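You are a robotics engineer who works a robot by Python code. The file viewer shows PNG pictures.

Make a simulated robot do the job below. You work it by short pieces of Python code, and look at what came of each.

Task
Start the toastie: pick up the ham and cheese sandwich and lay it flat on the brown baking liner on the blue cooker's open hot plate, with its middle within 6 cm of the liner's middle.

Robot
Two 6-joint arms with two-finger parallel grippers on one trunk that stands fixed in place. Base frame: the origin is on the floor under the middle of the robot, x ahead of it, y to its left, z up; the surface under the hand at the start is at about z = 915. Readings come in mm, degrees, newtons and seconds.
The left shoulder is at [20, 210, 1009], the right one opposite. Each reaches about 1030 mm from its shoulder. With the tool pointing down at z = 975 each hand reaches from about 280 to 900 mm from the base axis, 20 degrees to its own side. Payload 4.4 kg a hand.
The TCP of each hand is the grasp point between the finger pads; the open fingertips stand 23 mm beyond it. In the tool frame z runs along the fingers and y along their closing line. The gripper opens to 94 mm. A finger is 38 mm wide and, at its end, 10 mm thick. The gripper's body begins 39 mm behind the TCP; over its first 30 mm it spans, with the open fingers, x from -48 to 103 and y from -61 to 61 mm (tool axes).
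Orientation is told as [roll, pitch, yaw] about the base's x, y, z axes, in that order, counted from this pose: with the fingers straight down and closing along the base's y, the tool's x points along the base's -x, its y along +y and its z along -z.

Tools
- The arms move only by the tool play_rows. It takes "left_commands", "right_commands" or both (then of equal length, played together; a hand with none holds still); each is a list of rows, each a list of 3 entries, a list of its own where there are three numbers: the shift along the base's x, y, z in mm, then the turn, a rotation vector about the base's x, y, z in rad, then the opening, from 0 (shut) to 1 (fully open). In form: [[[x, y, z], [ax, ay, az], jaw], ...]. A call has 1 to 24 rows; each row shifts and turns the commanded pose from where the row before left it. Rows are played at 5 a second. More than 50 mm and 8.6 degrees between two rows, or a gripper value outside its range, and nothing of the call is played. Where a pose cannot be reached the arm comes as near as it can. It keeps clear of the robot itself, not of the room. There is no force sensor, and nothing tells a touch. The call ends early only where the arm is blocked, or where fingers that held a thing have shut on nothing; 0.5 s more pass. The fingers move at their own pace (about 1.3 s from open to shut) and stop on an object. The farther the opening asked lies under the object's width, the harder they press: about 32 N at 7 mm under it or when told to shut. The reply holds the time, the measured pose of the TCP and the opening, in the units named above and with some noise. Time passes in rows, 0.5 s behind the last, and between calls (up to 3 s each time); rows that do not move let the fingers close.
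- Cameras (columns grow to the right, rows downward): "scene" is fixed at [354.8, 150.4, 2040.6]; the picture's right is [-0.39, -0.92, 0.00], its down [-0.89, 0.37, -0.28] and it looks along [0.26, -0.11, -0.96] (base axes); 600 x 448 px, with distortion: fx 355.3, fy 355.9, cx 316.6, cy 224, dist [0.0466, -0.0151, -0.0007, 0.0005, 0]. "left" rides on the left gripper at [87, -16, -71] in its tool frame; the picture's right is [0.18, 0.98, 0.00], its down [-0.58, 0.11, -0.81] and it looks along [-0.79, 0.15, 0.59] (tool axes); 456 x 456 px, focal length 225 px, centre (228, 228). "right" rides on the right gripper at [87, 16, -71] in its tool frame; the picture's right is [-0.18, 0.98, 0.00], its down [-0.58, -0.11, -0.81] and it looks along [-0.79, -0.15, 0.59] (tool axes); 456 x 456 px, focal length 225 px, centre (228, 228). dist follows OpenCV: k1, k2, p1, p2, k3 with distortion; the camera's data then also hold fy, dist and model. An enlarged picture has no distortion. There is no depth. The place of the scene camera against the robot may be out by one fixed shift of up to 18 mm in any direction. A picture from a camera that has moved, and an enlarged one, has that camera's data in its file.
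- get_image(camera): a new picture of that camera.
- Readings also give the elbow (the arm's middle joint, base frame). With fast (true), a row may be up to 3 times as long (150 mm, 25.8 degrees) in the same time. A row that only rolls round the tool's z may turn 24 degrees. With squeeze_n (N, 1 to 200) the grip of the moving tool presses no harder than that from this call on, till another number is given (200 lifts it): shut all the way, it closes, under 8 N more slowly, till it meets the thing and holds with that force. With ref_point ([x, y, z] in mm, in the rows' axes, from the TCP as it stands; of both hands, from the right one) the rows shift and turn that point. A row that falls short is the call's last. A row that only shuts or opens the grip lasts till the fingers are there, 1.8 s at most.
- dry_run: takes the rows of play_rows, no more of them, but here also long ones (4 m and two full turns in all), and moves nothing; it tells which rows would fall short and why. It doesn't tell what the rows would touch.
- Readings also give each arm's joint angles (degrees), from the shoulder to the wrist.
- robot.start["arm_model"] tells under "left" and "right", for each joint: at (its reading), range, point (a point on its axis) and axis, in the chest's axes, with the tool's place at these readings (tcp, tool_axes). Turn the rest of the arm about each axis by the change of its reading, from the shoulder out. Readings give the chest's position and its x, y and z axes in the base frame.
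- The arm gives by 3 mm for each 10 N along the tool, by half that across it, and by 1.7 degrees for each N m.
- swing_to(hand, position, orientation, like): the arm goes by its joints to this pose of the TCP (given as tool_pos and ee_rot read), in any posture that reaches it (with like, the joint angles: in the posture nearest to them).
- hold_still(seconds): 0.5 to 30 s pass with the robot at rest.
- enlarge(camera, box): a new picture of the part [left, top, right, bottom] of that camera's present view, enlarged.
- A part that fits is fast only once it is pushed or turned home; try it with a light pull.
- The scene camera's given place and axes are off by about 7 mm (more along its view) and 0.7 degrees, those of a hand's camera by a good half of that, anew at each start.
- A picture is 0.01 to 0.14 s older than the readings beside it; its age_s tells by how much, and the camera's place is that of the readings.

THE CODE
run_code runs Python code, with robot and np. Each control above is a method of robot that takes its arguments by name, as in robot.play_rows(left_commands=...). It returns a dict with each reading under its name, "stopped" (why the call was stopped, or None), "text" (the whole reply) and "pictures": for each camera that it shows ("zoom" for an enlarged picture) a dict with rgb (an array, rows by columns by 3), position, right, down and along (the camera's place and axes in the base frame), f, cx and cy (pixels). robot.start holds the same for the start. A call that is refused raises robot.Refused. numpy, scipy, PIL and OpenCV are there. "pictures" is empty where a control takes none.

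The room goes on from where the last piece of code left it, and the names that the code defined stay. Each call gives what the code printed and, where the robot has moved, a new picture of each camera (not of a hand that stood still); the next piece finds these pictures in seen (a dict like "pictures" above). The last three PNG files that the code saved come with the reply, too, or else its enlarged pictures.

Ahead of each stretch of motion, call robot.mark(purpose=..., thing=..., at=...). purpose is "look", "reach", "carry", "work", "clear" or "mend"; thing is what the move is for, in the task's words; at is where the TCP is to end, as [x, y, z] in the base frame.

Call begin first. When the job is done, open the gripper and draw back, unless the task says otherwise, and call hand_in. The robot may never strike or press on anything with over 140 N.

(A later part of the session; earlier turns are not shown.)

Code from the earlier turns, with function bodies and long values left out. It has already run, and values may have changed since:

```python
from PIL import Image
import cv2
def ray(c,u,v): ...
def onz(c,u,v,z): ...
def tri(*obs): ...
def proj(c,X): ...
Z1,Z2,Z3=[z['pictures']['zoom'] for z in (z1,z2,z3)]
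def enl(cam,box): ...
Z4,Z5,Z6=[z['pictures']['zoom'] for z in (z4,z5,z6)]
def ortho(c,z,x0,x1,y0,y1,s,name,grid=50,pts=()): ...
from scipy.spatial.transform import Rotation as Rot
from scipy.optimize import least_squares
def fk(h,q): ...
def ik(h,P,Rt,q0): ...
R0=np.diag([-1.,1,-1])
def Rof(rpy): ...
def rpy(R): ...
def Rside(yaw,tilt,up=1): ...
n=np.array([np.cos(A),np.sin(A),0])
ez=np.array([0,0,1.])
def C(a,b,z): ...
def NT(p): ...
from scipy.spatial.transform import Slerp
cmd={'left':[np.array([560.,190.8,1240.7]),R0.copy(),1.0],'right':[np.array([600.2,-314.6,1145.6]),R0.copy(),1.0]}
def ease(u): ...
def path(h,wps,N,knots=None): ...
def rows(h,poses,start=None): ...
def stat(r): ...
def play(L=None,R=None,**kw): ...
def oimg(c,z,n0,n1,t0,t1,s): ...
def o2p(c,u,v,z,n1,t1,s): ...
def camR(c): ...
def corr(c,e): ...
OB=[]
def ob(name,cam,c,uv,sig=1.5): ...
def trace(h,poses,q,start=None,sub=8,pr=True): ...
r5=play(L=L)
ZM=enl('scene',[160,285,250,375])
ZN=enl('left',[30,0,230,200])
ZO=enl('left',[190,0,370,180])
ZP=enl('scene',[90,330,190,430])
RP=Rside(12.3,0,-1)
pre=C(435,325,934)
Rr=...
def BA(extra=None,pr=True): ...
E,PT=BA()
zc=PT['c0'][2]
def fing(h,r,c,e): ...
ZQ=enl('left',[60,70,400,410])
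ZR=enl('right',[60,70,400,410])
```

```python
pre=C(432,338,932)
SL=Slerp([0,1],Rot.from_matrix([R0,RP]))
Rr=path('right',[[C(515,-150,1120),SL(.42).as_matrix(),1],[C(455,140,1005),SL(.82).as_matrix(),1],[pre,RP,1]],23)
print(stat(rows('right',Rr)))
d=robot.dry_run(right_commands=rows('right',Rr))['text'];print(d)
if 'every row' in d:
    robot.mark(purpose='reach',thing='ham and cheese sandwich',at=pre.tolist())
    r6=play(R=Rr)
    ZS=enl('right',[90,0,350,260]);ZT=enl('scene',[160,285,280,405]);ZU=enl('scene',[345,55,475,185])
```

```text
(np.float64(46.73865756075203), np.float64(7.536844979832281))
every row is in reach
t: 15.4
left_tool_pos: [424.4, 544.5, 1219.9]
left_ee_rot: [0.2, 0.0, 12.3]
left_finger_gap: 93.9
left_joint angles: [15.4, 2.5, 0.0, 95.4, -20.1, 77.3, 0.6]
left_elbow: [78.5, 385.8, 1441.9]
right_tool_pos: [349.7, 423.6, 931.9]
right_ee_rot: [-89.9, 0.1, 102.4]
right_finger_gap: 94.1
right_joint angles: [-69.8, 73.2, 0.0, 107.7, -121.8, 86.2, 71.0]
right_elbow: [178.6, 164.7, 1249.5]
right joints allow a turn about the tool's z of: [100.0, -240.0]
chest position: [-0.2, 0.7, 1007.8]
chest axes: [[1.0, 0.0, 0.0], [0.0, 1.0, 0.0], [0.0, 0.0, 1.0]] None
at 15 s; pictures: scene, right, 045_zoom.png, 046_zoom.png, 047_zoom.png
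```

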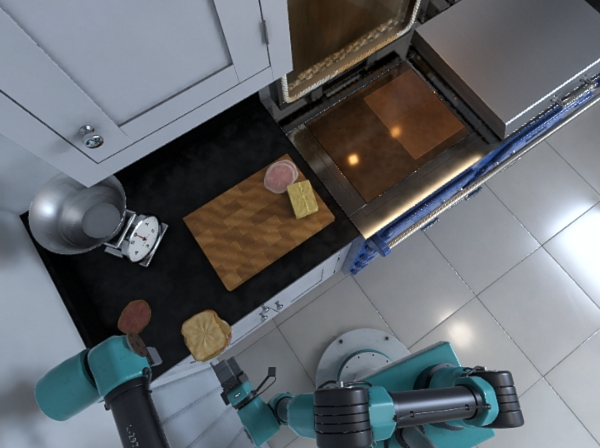

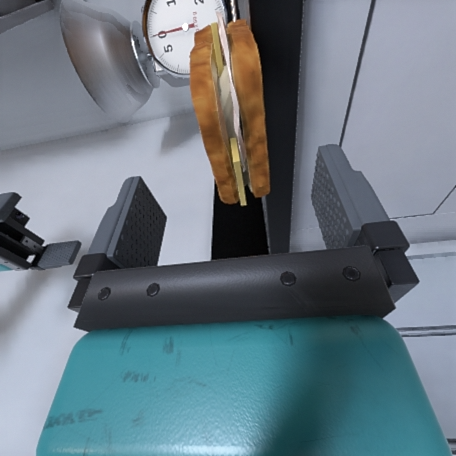

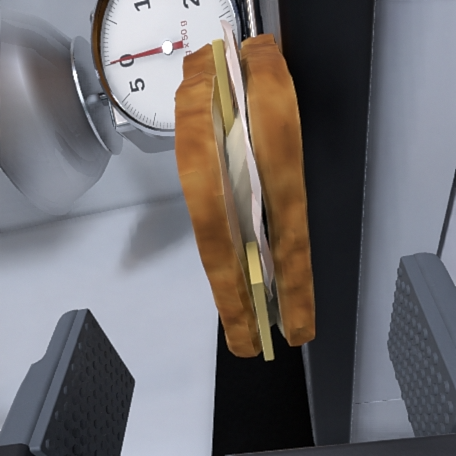

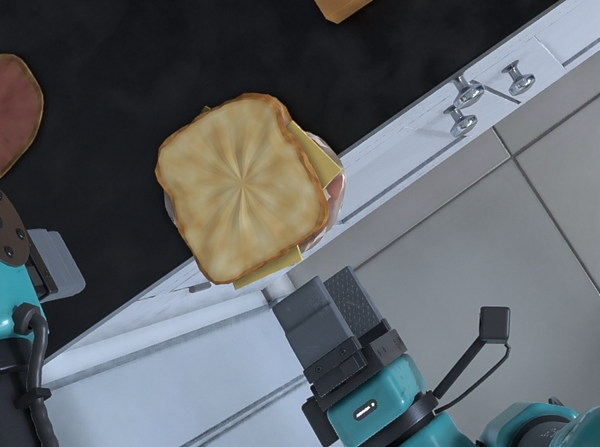

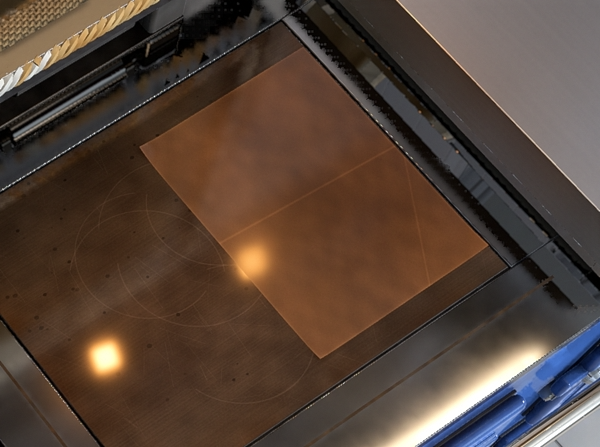

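```python
S6=dict(seen)
def tp(h,r,v): return np.array(r[h+'_tool_pos'])+Rof(r[h+'_ee_rot'])@np.array(v,float)
FX=[('right',ZS,(88,309),tp('right',r6,(18.5,-47,22.5)),2.5),('right',ZS,(135,381),tp('right',r6,(-18.5,-47,22.5)),2.5),('right',ZS,(400,258),tp('right',r6,(18.5,47,22.5)),2.5),('right',ZS,(388,346),tp('right',r6,(-18.5,47,22.5)),2.5),
('left',ZQ,(96,99),tp('left',r5,(18.5,-47,22.5)),2),('left',ZQ,(108.5,177.5),tp('left',r5,(-18.5,-47,22.5)),2),('left',ZQ,(346,139.5),tp('left',r5,(18.5,47,22.5)),2),('left',ZQ,(309,197.5),tp('left',r5,(-18.5,47,22.5)),2),
('scene',ZT,(273,307),tp('right',r6,(-18.5,-55,22.5)),2.5),('scene',ZT,(317,276),tp('right',r6,(18.5,-53,22.5)),2.5),('scene',ZT,(348,265),tp('right',r6,(18.5,47,22.5)),2.5)]
extra=lambda E,P:[(proj(corr(c,E[cam]),X)-uv)/s for cam,c,uv,X,s in FX]
ob('ch2b','right',ZS,(250,283),3);ob('ch2b','scene',ZM,(377,345),2)
ob('ch1b','right',ZS,(212,41),3);ob('ch1b','scene',ZM,(428,225),2)
ob('ch3b','right',ZS,(266,361),3);ob('ch3b','scene',ZM,(289,384),2)
ob('lin0','right',Z5,(187,209));ob('lin0','scene',ZU,(321,359))
ob('pl0','right',Z5,(418,85));ob('pl0','scene',Z2,(249,364))
ob('pl1','right',Z5,(14,248),2);ob('pl1','scene',ZU,(509,267),2)
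E,PT=BA(extra)
zc=PT['c0'][2]
for p in [(230,342),(430,205)]: print('edge',NT(onz(corr(ZM,E['scene']),*p,zc)))
cs=corr(ZS,E['right']);print('cam',NT(cs['position']))
def onn(c,u,v,nn):
    p,d=ray(c,u,v);return NT(p+d*(nn-p@n)/(d@n))
print('counter top/bottom',onn(cs,314,440,527),onn(cs,304,350,527),onn(cs,279,10,527),onn(cs,351,440,527),onn(cs,374,10,527))
print('sandwich bottom',onn(cs,315,335,483),onn(cs,304,150,483),'top',onn(cs,228,350,490),onn(cs,185,200,487))
LC=np.array([onz(corr(ZU,E['scene']),*p,PT['lin0'][2]) for p in [(139,147),(304,46),(488,243),(321,359)]]);print(LC,LC.mean(0),NT(LC.mean(0)))
```

```text
res b5 left [106.5 401.5] [ 1.6 -0.6]
cost 21.580748765856914 {'left': [-0.32, 0.45, 0.18, 0.09, -0.01, 0.31], 'scene': [-0.12, 0.09, -0.06, 5.42, -2.42, 0.19], 'right': [0.13, -0.23, 0.13, -0.42, 0.43, -5.61]}
b0 [619.2 223.3 951.2] [0.8 0.7 1.1]
b1 [658.7 222.9 951.2] [1.  0.8 1.1]
b2 [697.9 222.8 951.2] [1.1 0.9 1.1]
b3 [737.1 222.7 951.1] [1.2 0.9 1.1]
b4 [776.7 222.4 951.2] [1.  0.7 1.1]
b5 [816.1 222.5 951.2] [1.2 0.7 1.1]
b6 [855.  222.7 951.2] [1.4 0.8 1.1]
b7 [894.3 222.8 951.1] [1.6 0.9 1.1]
b9 [ 620.7 -176.7  951.2] [1.5 1.4 1.1]
c0 [619.2 223.4 911.3] [0.9 0.7 1.3]
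c1 [658.6 222.9 911.3] [1.  0.8 1.3]
c5 [816.1 222.6 911.3] [1.2 0.8 1.3]
c7 [894.3 222.8 911.3] [1.6 0.9 1.3]
c9 [ 620.7 -176.7  911.3] [1.5 1.4 1.3]
ch1 [623.6 265.  930.2] [1.4 2.4 5.1]
ch1b [515.8 278.1 930.8] [1.3 0.9 1.2]
ch2 [576.4 319.4 930.7] [1.  2.3 4.1]
ch2b [475.5 337.2 929.9] [1.2 1.2 1.3]
ch3b [486.  390.3 931.1] [1.2 1.4 1.6]
lin0 [ 631.4 -528.   929.4] [4.  3.  6.5]
mid [648.7 332.7 951.9] [1.3 2.3 3.7]
mid2 [548.2 342.  948.8] [1.1 0.9 3. ]
pl0 [ 606.7 -302.5  912.4] [2.2 1.9 4.3]
pl1 [ 603.9 -752.6  922.7] [5.8 8.3 9.8]
scale [831.5 395.8 922.6] [2.2 1.7 2.7]
tip [720.2 341.1 931.9] [2.3 1.4 7.8]
edge [528.7 413.  911.3]
edge [527.7 274.2 911.3]
cam [357.7 248.6 916.2]
counter top/bottom [527.  542.6 910. ] [527.  431.2 911.5] [527.  277.4 909.8] [527.  548.4 879.4] [527.  282.9 881. ]
sandwich bottom [483.  375.1 907.4] [483.  300.2 907.6] top [490.  384.4 948.6] [487.  309.5 946.6]
[[1018.7 -317.1  929.4]
 [1064.4 -532.4  929.4]
 [ 779.5 -597.1  929.4]
 [ 729.5 -381.3  929.4]] [ 898.  -457.   929.4] [ 780.1 -637.8  929.4]
at 15 s; pictures: none, as the robot has not moved
```

```python
grip=C(501,341,930.5)
robot.mark(purpose='reach',thing='ham and cheese sandwich',at=grip.tolist())
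Rr=path('right',[[grip,RP,.68]],6)+[[grip,RP,0.0]]*2
r7=play(R=Rr,squeeze_n=14)
ZV=enl('right',[90,20,390,320]);ZW=enl('scene',[160,285,280,405])
```

```text
t: 19.7
left_tool_pos: [424.3, 544.5, 1219.9]
left_ee_rot: [0.2, 0.0, 12.3]
left_finger_gap: 93.9
left_joint angles: [15.4, 2.6, 0.0, 95.4, -20.0, 77.3, 0.6]
left_elbow: [78.5, 385.8, 1441.9]
right_tool_pos: [415.0, 439.2, 930.6]
right_ee_rot: [-89.9, 0.2, 102.3]
right_finger_gap: 28.8
right_joint angles: [-63.7, 75.5, 0.0, 100.0, -127.5, 82.9, 66.5]
right_elbow: [225.4, 149.7, 1224.1]
right joints allow a turn about the tool's z of: [100.0, -230.0]
chest position: [-0.2, 0.7, 1007.8]
chest axes: [[1.0, 0.0, 0.0], [0.0, 1.0, 0.0], [0.0, 0.0, 1.0]] None
at 20 s; pictures: scene, right, 050_zoom.png, 051_zoom.png
```

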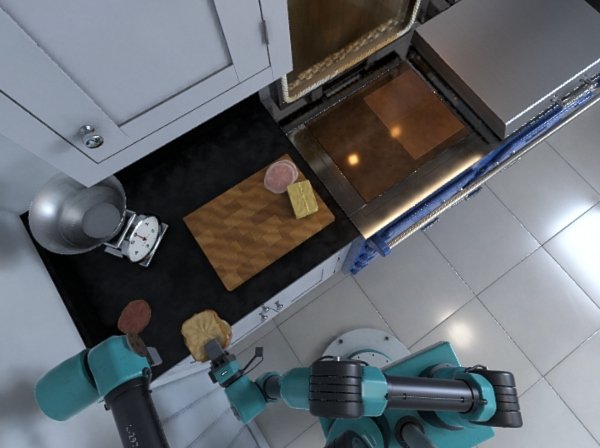

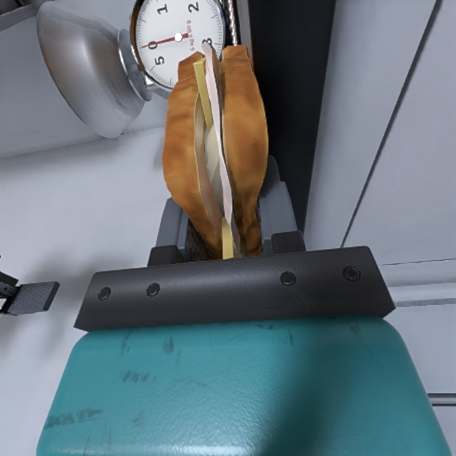

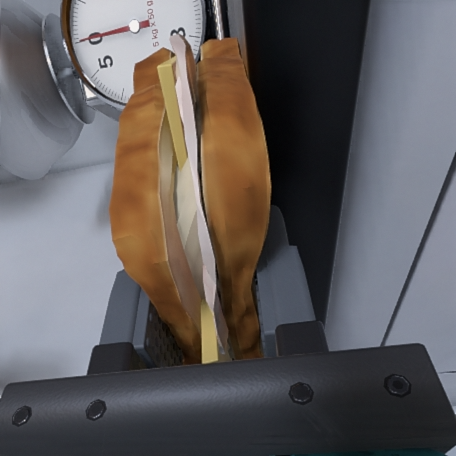

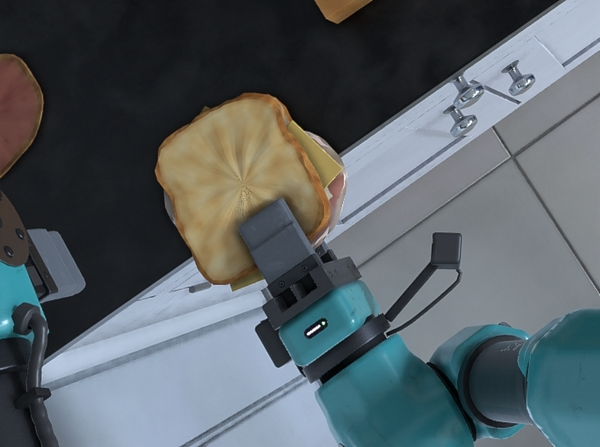

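```python
w=tp('left',r5,(0,0,-177));cp=corr(ZP,E['scene'])
print(w,[ (onz(cp,*p,w[2])-w).round() for p in [(286,66),(240,20),(325,122),(180,30),(70,110)]])
def low(q):
    p,R,pts=fk('right',q)
    q2=np.array(q,float);q2[5]+=1;a=Rot.from_matrix(fk('right',q2)[1]@R.T).as_rotvec();a/=np.linalg.norm(a)
    e=pts[5]+112*a;return e[2]-45*np.sqrt(1-a[2]**2),e
q7=r7['right_joint angles']
for yaw in (-55,-40,-25,-15):
  for tilt in (25,30,35,40):
    d=np.array([np.cos(np.radians(yaw)),np.sin(np.radians(yaw)),0])
    P=np.array([903,-460,915+64])-25*d
    q=trace('right',[[np.array([700,-50,1090.]),Rside(-20,10,-1),0],[P+60*ez,Rside(yaw,tilt,-1),0],[P,Rside(yaw,tilt,-1),0],[P-60*d,Rside(yaw,tilt,-1),0]],q7,pr=False,sub=5)
    print(yaw,tilt,q[2],round(low(q[2])[0]-915),q[3],round(low(q[3])[0]-915),NT(low(q[3])[1]))
```

```text
[ 424.1  543.7 1397.2] [array([  23., -110.,    0.]), array([ 46., -98.,   0.]), array([  -2., -118.,    0.]), array([ 51., -76.,   0.]), array([ 39., -31.,   0.])]
-55 25 [   7.3   58.2    0.    68.7 -108.6   54.3   28.5] 22 [   4.3   54.     0.    80.3 -110.8   58.9   36. ] 26 [ 614.  -405.5  971.7]
-55 30 [   6.7   57.9    0.    67.2 -101.3   52.1   22.9] 36 [   3.8   53.5    0.    79.2 -104.5   56.1   31.4] 39 [ 620.  -400.4  984.7]
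-55 35 [  6.1  57.9   0.   65.  -93.2  50.7  16.3] 50 [  3.3  53.2   0.   77.7 -97.4  53.7  26. ] 53 [ 627.9 -395.4  998.1]
-55 40 [  5.5  58.3   0.   62.1 -84.4  50.2   8.9] 64 [  2.8  53.1   0.   75.7 -89.7  52.   19.9] 66 [ 637.9 -390.6 1012.1]
-40 25 [  11.3   53.2    0.    76.4 -124.2   41.    34. ] 25 [   9.5   48.1    0.    89.2 -128.6   46.7   41.8] 30 [ 553.5 -465.4  978.2]
-40 30 [  10.5   52.9    0.    75.4 -115.1   38.4   26.4] 37 [   8.8   47.6    0.    88.4 -121.2   43.2   36. ] 42 [ 558.8 -457.7  989. ]
-40 35 [   9.5   52.9    0.    73.7 -104.5   36.7   17.4] 50 [   8.    47.3    0.    87.3 -112.6   40.3   28.9] 54 [ 566.4 -448.4 1000.2]
-40 40 [  8.4  53.2   0.   71.2 -92.5  36.2   6.8] 63 [   7.1   47.2    0.    85.6 -102.5   38.3   20.4] 66 [ 577.3 -437.7 1012.4]
-25 25 [  16.1   50.3    0.    78.  -145.    26.6   43.4] 31 [  15.8   44.4    0.    91.3 -151.3   33.1   50.8] 38 [ 512.7 -544.   989.7]
-25 30 [  15.1   50.     0.    77.8 -133.1   23.7   32.7] 40 [  15.    43.9    0.    91.  -142.6   29.    43.4] 47 [ 515.7 -533.9  997. ]
-25 35 [  13.6   49.9    0.    77.2 -117.7   22.    18.9] 50 [  13.9   43.6    0.    90.6 -131.3   25.9   33.5] 56 [ 521.2 -519.2 1004. ]
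-25 40 [ 11.8  50.2   0.   75.5 -99.   22.1   1.9] 63 [  12.5   43.5    0.    89.8 -116.9   23.9   20.8] 66 [ 531.2 -499.  1012.6]
-15 25 [  19.4   49.7    0.    74.  -168.4   15.5   59.4] 47 [  20.    43.2    0.    87.8 -173.4   22.7   64.3] 53 [ 501.7 -609.6 1009.8]
-15 30 [  18.5   49.3    0.    75.  -153.2   12.3   45. ] 48 [  19.3   42.8    0.    87.8 -164.4   18.    56. ] 59 [ 502.1 -600.7 1013.3]
-15 35 [  16.8   49.1    0.    76.4 -129.8   11.3   23. ] 52 [  18.4   42.4    0.    88.4 -150.1   14.7   42.8] 62 [ 503.1 -582.3 1013.2]
-15 40 [ 13.8  49.2   0.   76.2 -99.1  12.8  -5.6] 63 [  16.6   42.2    0.    89.3 -129.    13.3   23.3] 67 [ 509.2 -549.7 1014. ]
at 20 s; pictures: none, as the robot has not moved
```

```python
lift=C(508,315,1020)
robot.mark(purpose='carry',thing='ham and cheese sandwich',at=lift.tolist())
r8=play(R=path('right',[[C(500,340,960),RP,0],[lift,RP,0]],5),squeeze_n=9)
ZX=enl('right',[60,0,380,320]);ZY=enl('scene',[160,270,290,400])
```

```text
t: 21.1
left_tool_pos: [424.3, 544.5, 1219.8]
left_ee_rot: [0.2, 0.0, 12.3]
left_finger_gap: 93.9
left_joint angles: [15.4, 2.6, 0.0, 95.4, -20.0, 77.3, 0.6]
left_elbow: [78.5, 385.8, 1441.9]
right_tool_pos: [429.7, 414.6, 1020.4]
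right_ee_rot: [-89.6, 0.2, 102.4]
right_finger_gap: 28.0
right_joint angles: [-62.9, 65.3, 0.0, 104.6, -127.7, 79.3, 62.2]
right_elbow: [222.3, 107.2, 1291.4]
right joints allow a turn about the tool's z of: [110.0, -230.0]
chest position: [-0.2, 0.7, 1007.8]
chest axes: [[1.0, 0.0, 0.0], [0.0, 1.0, 0.0], [0.0, 0.0, 1.0]] None
at 21 s; pictures: scene, right, 054_zoom.png, 055_zoom.png
```

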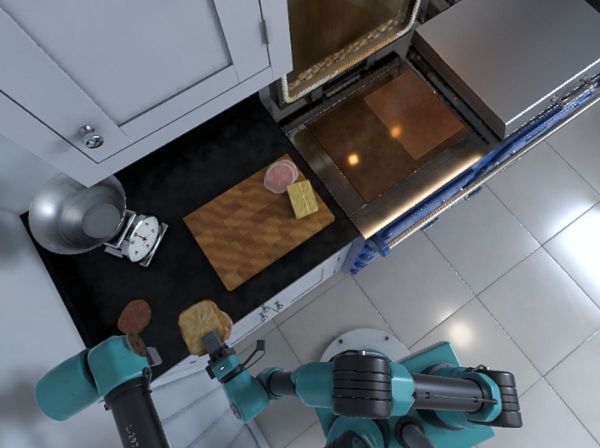

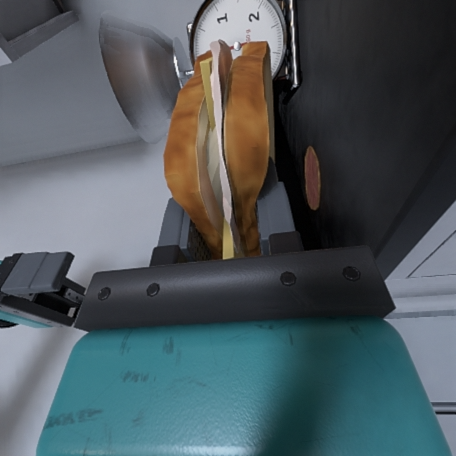

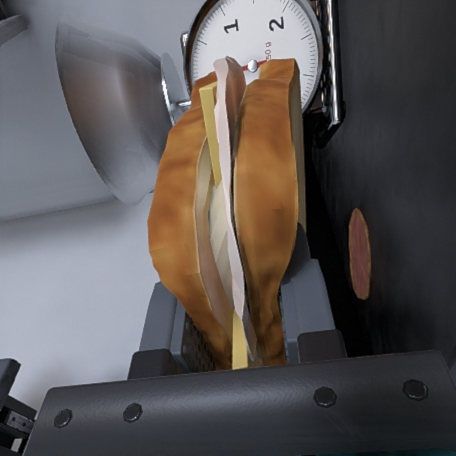

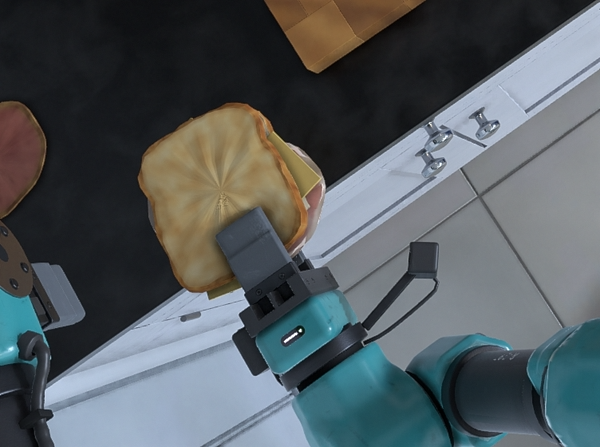

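```python
YAW=-38;dv=np.array([np.cos(np.radians(YAW)),np.sin(np.radians(YAW)),0])
LM=np.array([903,-460,0.])
hov=LM-50*dv+1060*ez
Rr=path('right',[[np.array([545,200,1090.]),Rside(-2,3,-1),0],[np.array([715,-130,1110.]),Rside(-22,13,-1),0],[hov,Rside(YAW,27,-1),0]],24)
print(stat(rows('right',Rr)))
qs=trace('right',Rr,r8['right_joint angles'],sub=1,pr=False)
for p,q in list(zip(Rr,qs))[::2]+[(Rr[-1],qs[-1])]: print(NT(p[0]),q,round(low(q)[0]),NT(low(q)[1]))
d=robot.dry_run(right_commands=rows('right',Rr))['text'];print(d)
```

```text
(np.float64(50.49465813781269), np.float64(3.014097952748949))
[ 514.   294.5 1028.2] [ -61.6   63.6    0.   106.4 -127.7   79.8   62.5] 937 [334.6 199.1 977.2]
[ 529.5  241.  1048.8] [ -58.1   59.     0.   111.  -128.    80.2   62.3] 960 [344.3 156.3 999.6]
[ 548.8  173.2 1071.3] [ -53.2   53.7    0.   115.6 -128.6   80.3   61.7] 984 [ 357.4  102.7 1023.6]
[ 571.2   93.5 1088.3] [ -46.8   48.5    0.   119.5 -130.1   79.9   60.8] 1003 [ 373.9   40.2 1042.4]
[ 595.6    4.6 1096.9] [ -39.1   43.7    0.   122.  -132.    77.6   59.7] 1017 [ 393.   -29.4 1055.9]
[ 621.3  -90.7 1103.9] [ -30.4   39.4    0.   122.3 -133.9   73.5   57.6] 1030 [ 415.3 -102.8 1067.6]
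[ 647.1 -188.2 1108.5] [ -21.6   36.3    0.   119.9 -135.2   68.2   54.6] 1039 [ 440.4 -176.9 1076.3]
[ 672.  -283.6 1110. ] [ -13.5   34.9    0.   115.1 -135.3   62.3   50.8] 1046 [ 467.5 -248.3 1081.3]
[ 695.1 -373.5 1104.7] [  -6.4   35.1    0.   108.5 -133.5   54.9   46.7] 1049 [ 494.8 -316.3 1082.6]
[ 715.7 -455.3 1092.9] [  -0.5   37.1    0.   100.7 -130.    48.6   41.7] 1044 [ 522.3 -376.7 1076.2]
[ 733.3 -525.8 1078.7] [   3.9   40.3    0.    92.4 -124.8   43.6   35.5] 1036 [ 549.3 -426.5 1065.8]
[ 747.1 -581.8 1065.4] [   6.9   43.7    0.    84.4 -118.7   40.1   28.6] 1027 [ 574.4 -463.7 1054.8]
[ 752.3 -603.3 1060. ] [   8.    45.3    0.    80.9 -115.7   39.    25.3] 1023 [ 585.4 -477.3 1050.2]
every row is in reach
at 21 s; pictures: scene
```

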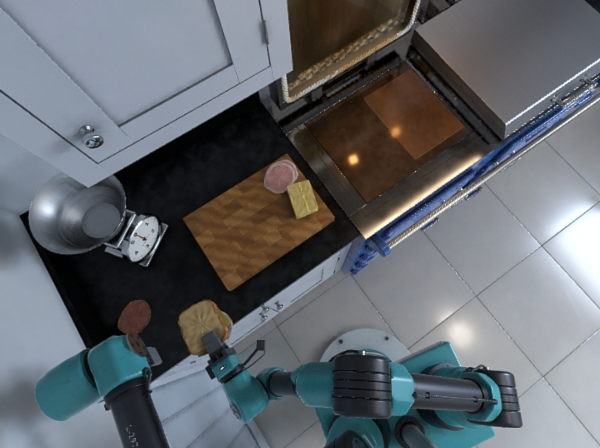

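```python
ease0=ease
def trap(u,a=0.17):
    u=np.asarray(u);v=1/(1-a)
    return np.where(u<a,v*u*u/(2*a),np.where(u>1-a,1-v*(1-u)**2/(2*a),v*(u-a/2)))
ease=trap
Rr=path('right',[[np.array([545,200,1090.]),Rside(-2,3,-1),0],[np.array([715,-130,1110.]),Rside(-22,13,-1),0],[hov,Rside(YAW,27,-1),0]],24)
ease=ease0
print(stat(rows('right',Rr)))
robot.mark(purpose='carry',thing='ham and cheese sandwich',at=hov.tolist())
r9=play(R=Rr)
Y1=enl('scene',[335,55,485,205])
```

```text
(np.float64(48.73799613659052), np.float64(3.0427541264589117))
t: 26.5
left_tool_pos: [424.4, 544.4, 1219.9]
left_ee_rot: [0.2, 0.0, 12.3]
left_finger_gap: 93.9
left_joint angles: [15.4, 2.6, 0.0, 95.4, -20.0, 77.3, 0.6]
left_elbow: [78.5, 385.8, 1441.9]
right_tool_pos: [863.6, -429.1, 1058.8]
right_ee_rot: [-63.0, 0.1, 52.3]
right_finger_gap: 27.9
right_joint angles: [8.1, 45.4, 0.0, 80.7, -115.8, 38.6, 25.1]
right_elbow: [375.4, -360.0, 1270.8]
right joints allow a turn about the tool's z of: [140.0, -190.0]
chest position: [-0.1, 0.6, 1007.8]
chest axes: [[1.0, 0.0, -0.0001], [0.0, 1.0, 0.0001], [0.0001, -0.0001, 1.0]] None
at 27 s; pictures: scene, right, 060_zoom.png
```

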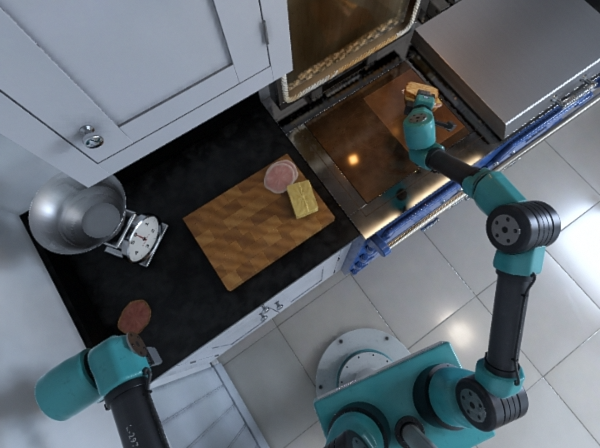

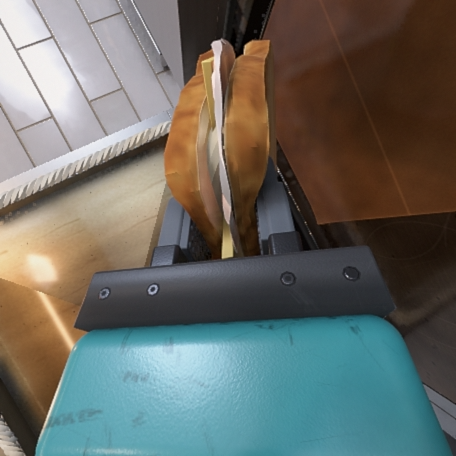

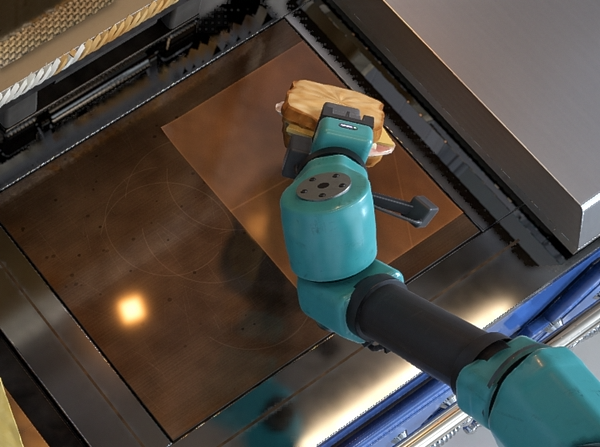

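```python
S9=dict(seen)
Y2=enl('right',[276,120,456,300])
Y3=enl('right',[160,0,400,240])
Y4=enl('scene',[385,65,465,125])
```

```text
at 27 s; pictures: 062_zoom.png, 063_zoom.png, 064_zoom.png
```

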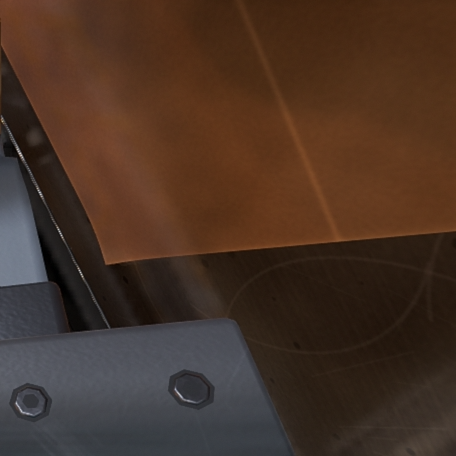

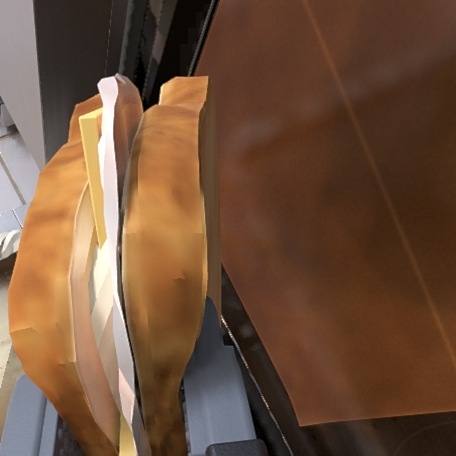

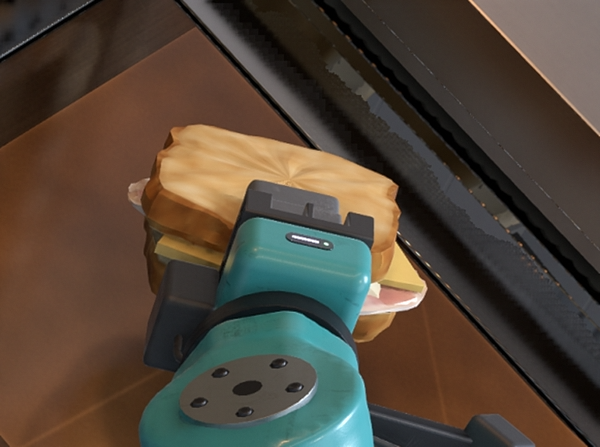

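```python
ob('lin1','right',Y2,(106,264));ob('lin1','scene',ZU,(139,147))
ob('lin2','right',Y2,(338,241));ob('lin2','scene',ZU,(221,244),2)
print(proj(corr(Z5,E['right']),onz(corr(ZU,E['scene']),221,244,915)),proj(corr(Z5,E['right']),onz(corr(ZU,E['scene']),139,147,915)))
E,PT=BA(extra)
zl=PT['lin2'][2]
LC=np.array([onz(corr(ZU,E['scene']),*p,zl) for p in [(139,147),(304,46),(488,243),(321,359)]]);print(LC,LC.mean(0),NT(LC.mean(0)))
c=corr(Y3,E['right']);Rt=Rof(r9['right_ee_rot']);Pt=np.array(r9['right_tool_pos'])
for uv,zz in [((208,77),85),((216,80),100),((221,300),100),((200,110),50)]:
    p,d=ray(c,*uv);p=Rt.T@(p-Pt);d=Rt.T@d;print(p+d*(zz-p[2])/d[2])
ims=[oimg(corr(c,E[k]),zl,580,980,-800,-480,1.6) for c,k in ((ZU,'scene'),(Z5,'right'),(S9['right'],'right'))]
Image.fromarray(np.hstack(ims)).save('cmp.png')
```

```text
[237.9 288.1] [267.3 334.4]
res b5 left [106.5 401.5] [ 1.6 -0.6]
cost 23.09519108524762 {'left': [-0.34, 0.48, 0.13, 0.09, -0.01, 0.35], 'scene': [0.0, 0.16, -0.15, 3.88, -0.88, -1.68], 'right': [0.01, -0.2, 0.13, -0.47, 0.28, -6.03]}
b0 [619.4 223.3 951.2] [0.8 0.7 1.1]
b1 [658.9 222.9 951.2] [1.  0.8 1.1]
b2 [698.2 222.8 951.2] [1.1 0.9 1.1]
b3 [737.4 222.7 951.2] [1.2 0.9 1.1]
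b4 [777.  222.4 951.2] [1.  0.7 1.1]
b5 [816.5 222.6 951.2] [1.2 0.7 1.1]
b6 [855.4 222.9 951.2] [1.4 0.8 1.1]
b7 [894.8 223.  951.1] [1.6 0.9 1.1]
b9 [ 621.3 -177.   951.2] [1.5 1.4 1.1]
c0 [619.4 223.3 911.3] [0.8 0.7 1.3]
c1 [658.9 222.9 911.3] [1.  0.8 1.3]
c5 [816.5 222.7 911.3] [1.2 0.7 1.3]
c7 [894.8 223.  911.3] [1.6 0.9 1.3]
c9 [ 621.3 -177.   911.3] [1.5 1.4 1.3]
ch1 [623.8 264.9 930.2] [1.4 2.4 5. ]
ch1b [515.9 278.  930.8] [1.3 0.9 1.2]
ch2 [576.5 319.3 930.6] [1.  2.3 4.1]
ch2b [475.3 337.  929.8] [1.2 1.2 1.3]
ch3b [485.8 390.2 931. ] [1.2 1.4 1.6]
lin0 [ 632.9 -529.5  929. ] [3.9 2.9 6.4]
lin1 [ 935.7 -534.5  919. ] [2.8 1.7 2.4]
lin2 [ 797.7 -536.5  916.4] [2.3 1.7 2.8]
mid [648.9 332.8 951.7] [1.3 2.3 3.7]
mid2 [548.3 341.9 948.9] [1.1 0.9 3.1]
pl0 [ 607.  -302.9  913.4] [2.2 1.9 4.3]
pl1 [ 606.5 -757.7  919.7] [5.4 8.  9.8]
scale [831.7 396.  922.6] [2.2 1.7 2.7]
tip [720.4 341.2 932. ] [2.3 1.4 7.9]
[[1029.3 -323.7  916.4]
 [1076.3 -542.5  916.4]
 [ 787.1 -608.3  916.4]
 [ 735.8 -389.   916.4]] [ 907.1 -465.9  916.4] [ 787.  -648.4  916.4]
[48.5 31.6 85. ]
[ 43.2  35.6 100. ]
[-42.5  35.6 100. ]
[52.1 26.1 50. ]
at 27 s; pictures: cmp.png
```

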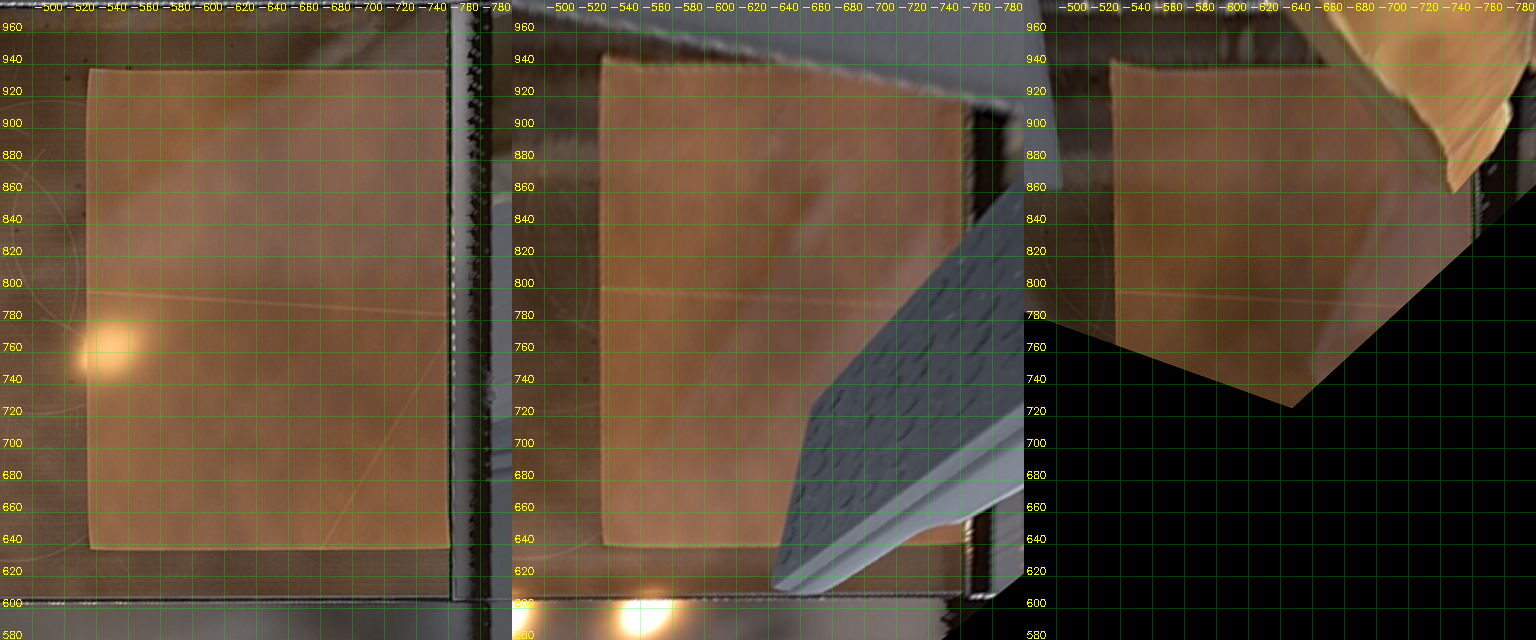

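```python
LM=np.array([907,-466,0.]);RD=Rside(YAW,30,-1)
dn=LM-16*dv+989*ez
Rr=path('right',[[LM-14*dv+1008*ez,RD,0],[dn,RD,0]],8,knots=[0,.65,1])
print(stat(rows('right',Rr)))
robot.mark(purpose='carry',thing='ham and cheese sandwich',at=dn.tolist())
r10=play(R=Rr)
Y5=enl('right',[156,0,456,300]);Y6=enl('scene',[350,55,480,185])
```

```text
(np.float64(16.294495918752848), np.float64(0.7121394230769106))
t: 28.5
left_tool_pos: [424.3, 544.5, 1219.9]
left_ee_rot: [0.2, 0.0, 12.3]
left_finger_gap: 93.9
left_joint angles: [15.4, 2.5, 0.0, 95.4, -20.0, 77.3, 0.6]
left_elbow: [78.5, 385.8, 1441.9]
right_tool_pos: [893.3, -456.5, 988.5]
right_ee_rot: [-60.2, 0.0, 52.3]
right_finger_gap: 27.9
right_joint angles: [11.3, 53.1, 0.0, 72.6, -114.4, 35.0, 23.1]
right_elbow: [410.1, -370.0, 1217.3]
right joints allow a turn about the tool's z of: [150.0, -190.0]
chest position: [-0.2, 0.7, 1007.8]
chest axes: [[1.0, 0.0, 0.0], [0.0, 1.0, 0.0], [0.0, 0.0, 1.0]] None
at 29 s; pictures: scene, right, 066_zoom.png, 067_zoom.png
```

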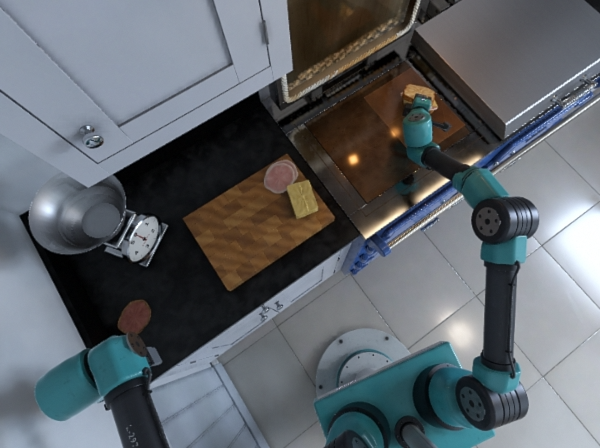

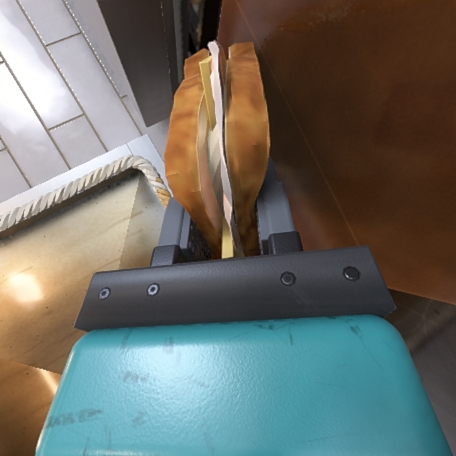

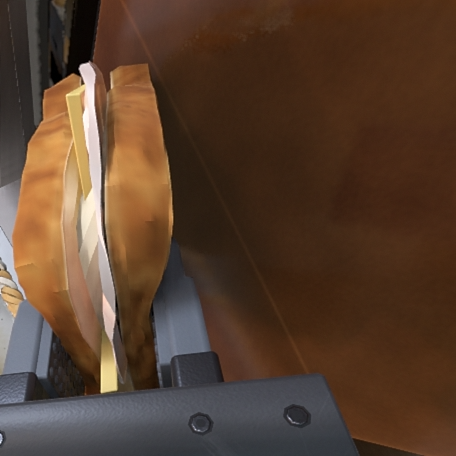

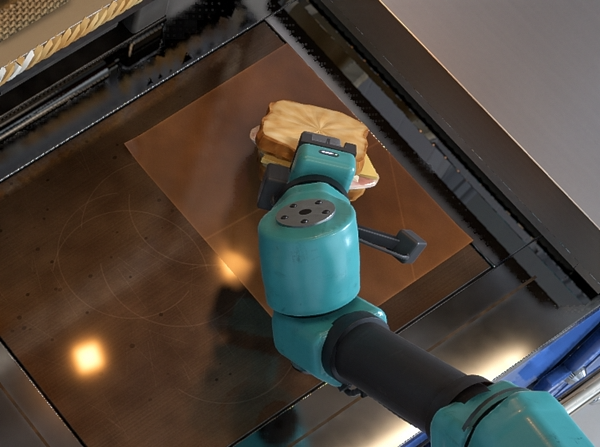

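```python
for z in (912,916,920):
    print(z,[NT(onz(corr(Y5,E['right']),*p,z))[:2] for p in [(165,79),(308,373),(360,442),(450,455)]],[NT(onz(corr(Y2,E['right']),*p,z))[:2] for p in [(338,241),(239,0)]],NT(onz(corr(Y3,E['right']),306,0,z))[:2])
```

```text
912 [array([ 792.6, -715.3]), array([ 801.3, -570.9]), array([ 791.9, -535.4]), array([ 754.6, -540.8])] [array([ 802.6, -534.7]), array([ 797.6, -620.9])] [ 792.  -718.1]
916 [array([ 787.2, -712.2]), array([ 795.5, -573.6]), array([ 786.5, -539.5]), array([ 750.7, -544.7])] [array([ 798.6, -536.4]), array([ 793.7, -620.5])] [ 788.3 -715.4]
920 [array([ 781.8, -709.1]), array([ 789.8, -576.3]), array([ 781.1, -543.6]), array([ 746.8, -548.6])] [array([ 794.6, -538.2]), array([ 789.8, -620.2])] [ 784.5 -712.7]
at 29 s; pictures: none, as the robot has not moved
```

```python
op=LM-11*dv+979*ez;b1=op-20*dv
Rr=[[dn+(op-dn)*s,RD,0.32+0.68*s] for s in np.arange(1,7)/6]+[[op-k*dv,RD,1.0] for k in (2,7,14,20)]
robot.mark(purpose='clear',thing='ham and cheese sandwich',at=b1.tolist())
r11=play(R=Rr)
Y7=enl('right',[156,0,456,300]);Y8=enl('scene',[350,55,480,185])
```

```text
t: 30.8
left_tool_pos: [424.3, 544.5, 1219.9]
left_ee_rot: [0.2, 0.0, 12.3]
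left_finger_gap: 93.9
left_joint angles: [15.4, 2.6, 0.0, 95.4, -20.0, 77.3, 0.6]
left_elbow: [78.5, 385.8, 1441.9]
right_tool_pos: [883.5, -446.6, 979.5]
right_ee_rot: [-60.1, 0.0, 52.2]
right_finger_gap: 94.0
right_joint angles: [11.3, 52.2, 0.0, 76.2, -118.1, 36.2, 27.5]
right_elbow: [407.1, -370.6, 1220.0]
right joints allow a turn about the tool's z of: [140.0, -200.0]
chest position: [-0.2, 0.7, 1007.8]
chest axes: [[1.0, 0.0, 0.0], [0.0, 1.0, 0.0], [0.0, 0.0, 1.0]] None
at 31 s; pictures: scene, right, 070_zoom.png, 071_zoom.png
```

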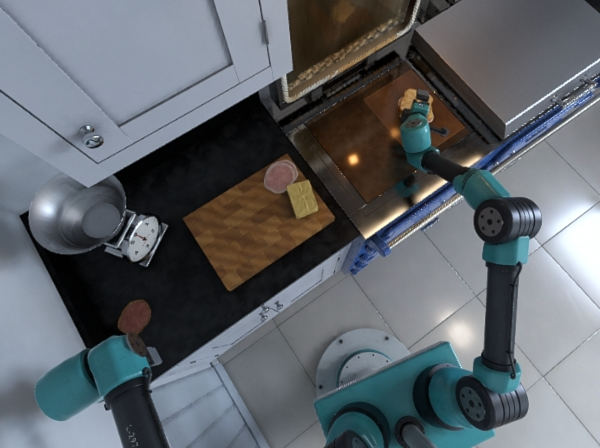

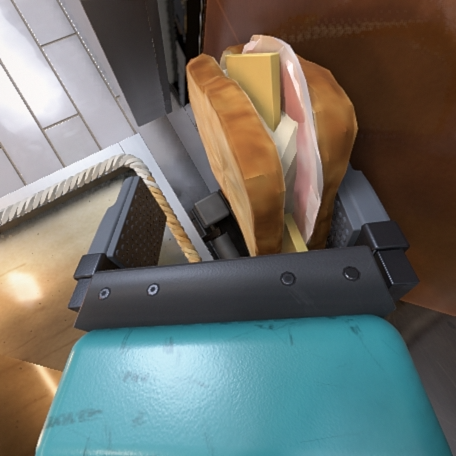

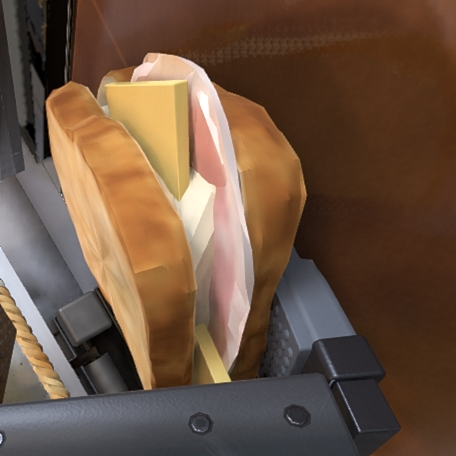

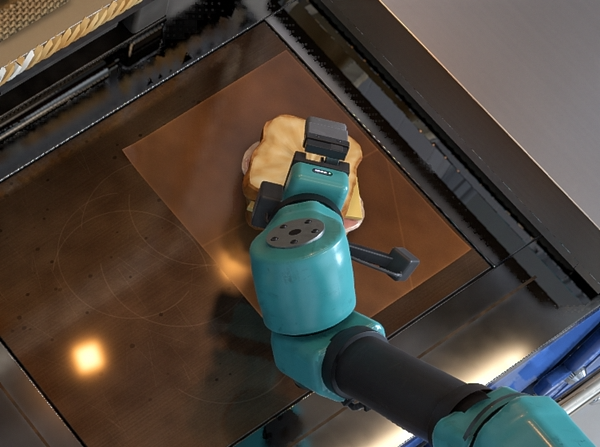

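```python
S11=dict(seen)
Y9=enl('scene',[385,75,455,135])
lv=np.array([-dv[1],dv[0],0])
def DL(p): p=np.array(p)-LM;return np.array([p@dv,p@lv,p[2]])
X,e=tri((corr(Y7,E['right']),183,81),(corr(Y8,E['scene']),363,219));print('ch1',DL(X),e,Rof(r11['right_ee_rot']).T@(X-r11['right_tool_pos']))
print('tip in',DL(tp('right',r11,(0,47,23))),'tip out',DL(tp('right',r11,(0,57,23))))
for c,ps in ((Y6,[(124,143),(286,44),(473,240)]),(Y8,[(122,149),(287,51),(472,249)])):
    print([NT(onz(corr(c,E['scene']),*p,915))[:2] for p in ps])
print([NT(p)[:2] for p in LC])
for uv in [(305,190),(240,95),(268,350)]:
    p,d=ray(corr(Y7,E['right']),*uv)
    for l in (-55,-40,-10): 
        print(uv,l,DL(p+d*(l-(p-LM)@lv)/(d@lv)))
```

```text
ch1 [-34.  -66.5 950.3] [0.9, 0.9] [67.3 27.2 11.3]
tip in [-34.    0.8 927.3] tip out [-38.9   0.8 918.6]
[array([ 940.1, -541.1]), array([ 939.3, -761.2]), array([ 641.1, -767.2])]
[array([ 935.4, -534.9]), array([ 931.6, -756.3]), array([ 633.8, -759.3])]
[array([ 936.7, -535.5]), array([ 936. , -759.3]), array([ 639.4, -762. ]), array([ 636. , -536.9])]
(305, 190) -55 [-67.2 -55.  948.6]
(305, 190) -40 [-53.1 -40.  927.9]
(305, 190) -10 [-24.7 -10.  886.7]
(240, 95) -55 [-27.9 -55.  927.5]
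(240, 95) -40 [  1.8 -40.  898.5]
(240, 95) -10 [ 61.2 -10.  840.7]
(268, 350) -55 [-88.1 -55.  977.2]
(268, 350) -40 [-82.1 -40.  967.9]
(268, 350) -10 [-70.2 -10.  949.2]
at 31 s; pictures: 073_zoom.png
```

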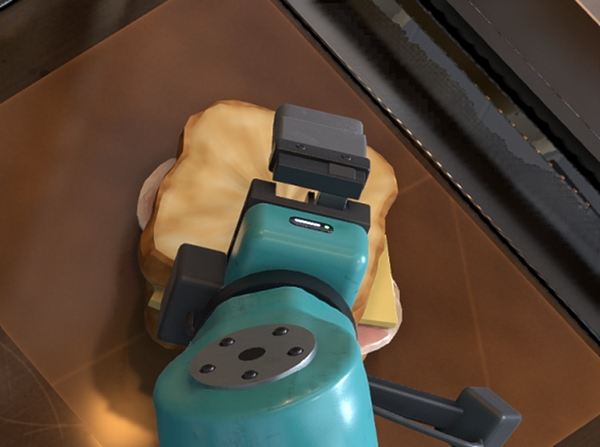

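```python
tipv=np.array([0,57,23.]);tip0=cmd['right'][0]+cmd['right'][1]@tipv
def tpose(back,tilt,up=0):
    R=Rside(YAW,tilt,-1);return [tip0-back*dv+up*ez-R@tipv,R,1.0]
Rr=[tpose(b,a) for b,a in [(1,33),(3,38),(6,43),(10,48),(15,52),(21,55),(27,56),(31,56)]]
print(stat(rows('right',Rr)));qs=trace('right',Rr,r11['right_joint angles'],sub=1)
d=robot.dry_run(right_commands=rows('right',Rr))['text'];print(d)
if 'every row' in d:
    robot.mark(purpose='clear',thing='ham and cheese sandwich',at=Rr[-1][0].tolist())
    r12=play(R=Rr)
    YA=enl('right',[100,0,456,356]);YB=enl('scene',[350,55,480,185])
```

```text
(np.float64(5.139966827652346), np.float64(5.000000000000005))
right [ 768.5 -626.3  978.5] [  10.7   52.5    0.    74.7 -110.6   35.1   21.1] 0.0 elbow [ 409.3 -364.9 1220. ] wrist [ 767.3 -356.9 1074.9]
right [ 770.5 -628.8  977.2] [  9.7  53.2   0.   71.8 -98.   34.    9.8] 0.0 elbow [ 413.3 -357.2 1218. ] wrist [ 776.9 -364.4 1086.2]
right [ 771.9 -630.4  975.5] [  8.5  54.2   0.   67.9 -84.2  34.5  -2.7] 0.0 elbow [ 418.7 -348.3 1213.9] wrist [ 786.5 -371.8 1096.2]
right [ 772.5 -631.1  973.4] [  7.5  55.6   0.   62.9 -70.6  37.  -15.3] 0.0 elbow [ 425.3 -339.  1207. ] wrist [ 795.9 -379.2 1104.9]
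right [ 771.7 -630.2  971.4] [  6.9  56.7   0.   58.7 -61.   40.1 -24.1] 0.0 elbow [ 430.5 -332.4 1200.3] wrist [ 802.4 -384.3 1110.8]
right [ 769.6 -627.7  969.7] [  6.5  57.4   0.   56.  -55.1  42.8 -29.4] 0.0 elbow [ 433.5 -328.3 1196.5] wrist [ 805.7 -386.9 1114.7]
right [ 766.3 -623.8  969.1] [  6.3  57.    0.   56.8 -54.2  43.2 -29.8] 0.0 elbow [ 431.9 -328.  1200.1] wrist [ 803.6 -385.3 1115.8]
right [ 763.8 -620.7  969.1] [  6.2  56.3   0.   58.5 -55.   42.7 -28.6] 0.0 elbow [ 429.3 -328.8 1205. ] wrist [ 800.5 -382.8 1115.8]
every row is in reach
t: 32.9
left_tool_pos: [424.3, 544.5, 1219.9]
left_ee_rot: [0.2, 0.0, 12.3]
left_finger_gap: 93.9
left_joint angles: [15.4, 2.6, 0.0, 95.4, -20.0, 77.3, 0.6]
left_elbow: [78.5, 385.8, 1441.9]
right_tool_pos: [878.8, -444.1, 967.7]
right_ee_rot: [-34.0, -0.3, 52.3]
right_finger_gap: 94.0
right_joint angles: [6.3, 56.3, 0.0, 58.4, -54.8, 42.4, -28.9]
right_elbow: [432.1, -329.0, 1209.3]
right joints allow a turn about the tool's z of: [200.0, -140.0]
chest position: [-0.2, 0.7, 1007.8]
chest axes: [[1.0, 0.0, 0.0], [0.0, 1.0, 0.0], [0.0, 0.0, 1.0]] None
at 33 s; pictures: scene, right, 076_zoom.png, 077_zoom.png
```

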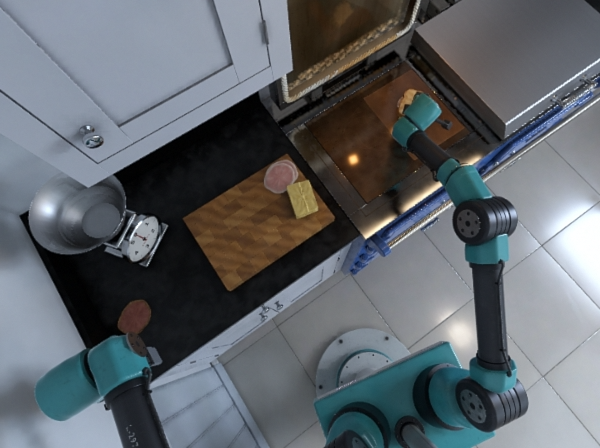

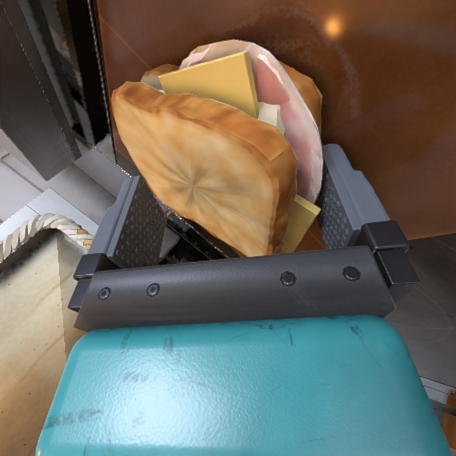

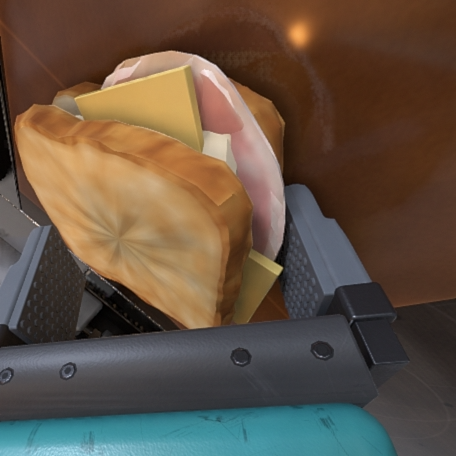

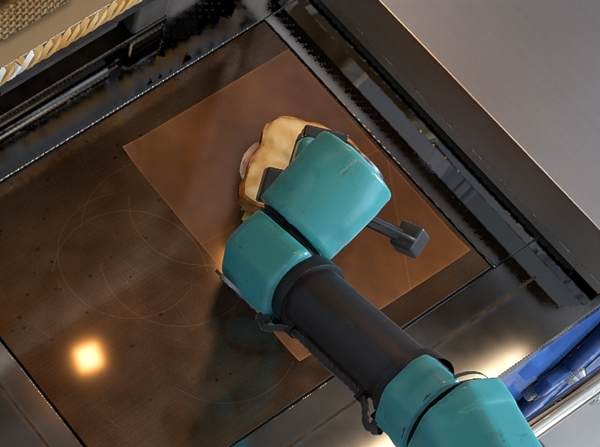

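```python
P0,RF,_=cmd['right'];fin=np.array([665,-335,1115.])
Rr=path('right',[[P0-22*dv+2*ez,RF,1],[P0-50*dv+35*ez,RF,1],[fin,RF,1]],13,knots=[0,.2,.38,1])
print(stat(rows('right',Rr)),[DL(p[0]).round().tolist() for p in Rr])
robot.mark(purpose='clear',thing='ham and cheese sandwich',at=fin.tolist())
r13=play(R=Rr)
YC=enl('scene',[345,55,475,185]);YD=enl('right',[60,0,360,300])
```

```text
(np.float64(32.173299062266146), np.float64(2.469429034593798e-15)) [[-41.0, 0.0, 969.0], [-47.0, -0.0, 970.0], [-56.0, -0.0, 971.0], [-67.0, 0.0, 979.0], [-82.0, 0.0, 1000.0], [-101.0, -2.0, 1017.0], [-123.0, -5.0, 1034.0], [-148.0, -11.0, 1052.0], [-175.0, -17.0, 1068.0], [-203.0, -25.0, 1083.0], [-229.0, -33.0, 1096.0], [-253.0, -40.0, 1107.0], [-271.0, -46.0, 1115.0]]
t: 35.9
left_tool_pos: [424.3, 544.5, 1219.8]
left_ee_rot: [0.2, 0.0, 12.4]
left_finger_gap: 93.9
left_joint angles: [15.4, 2.6, 0.0, 95.4, -20.0, 77.3, 0.6]
left_elbow: [78.5, 385.8, 1441.9]
right_tool_pos: [665.1, -336.2, 1114.3]
right_ee_rot: [-34.1, -0.2, 52.3]
right_finger_gap: 94.0
right_joint angles: [-5.2, 22.2, 0.0, 108.1, -68.5, 43.6, -1.9]
right_elbow: [233.6, -333.7, 1409.8]
right joints allow a turn about the tool's z of: [170.0, -170.0]
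chest position: [-0.2, 0.7, 1007.8]
chest axes: [[1.0, 0.0, 0.0], [0.0, 1.0, 0.0], [0.0, 0.0, 1.0]] None
at 36 s; pictures: scene, right, 080_zoom.png, 081_zoom.png
```

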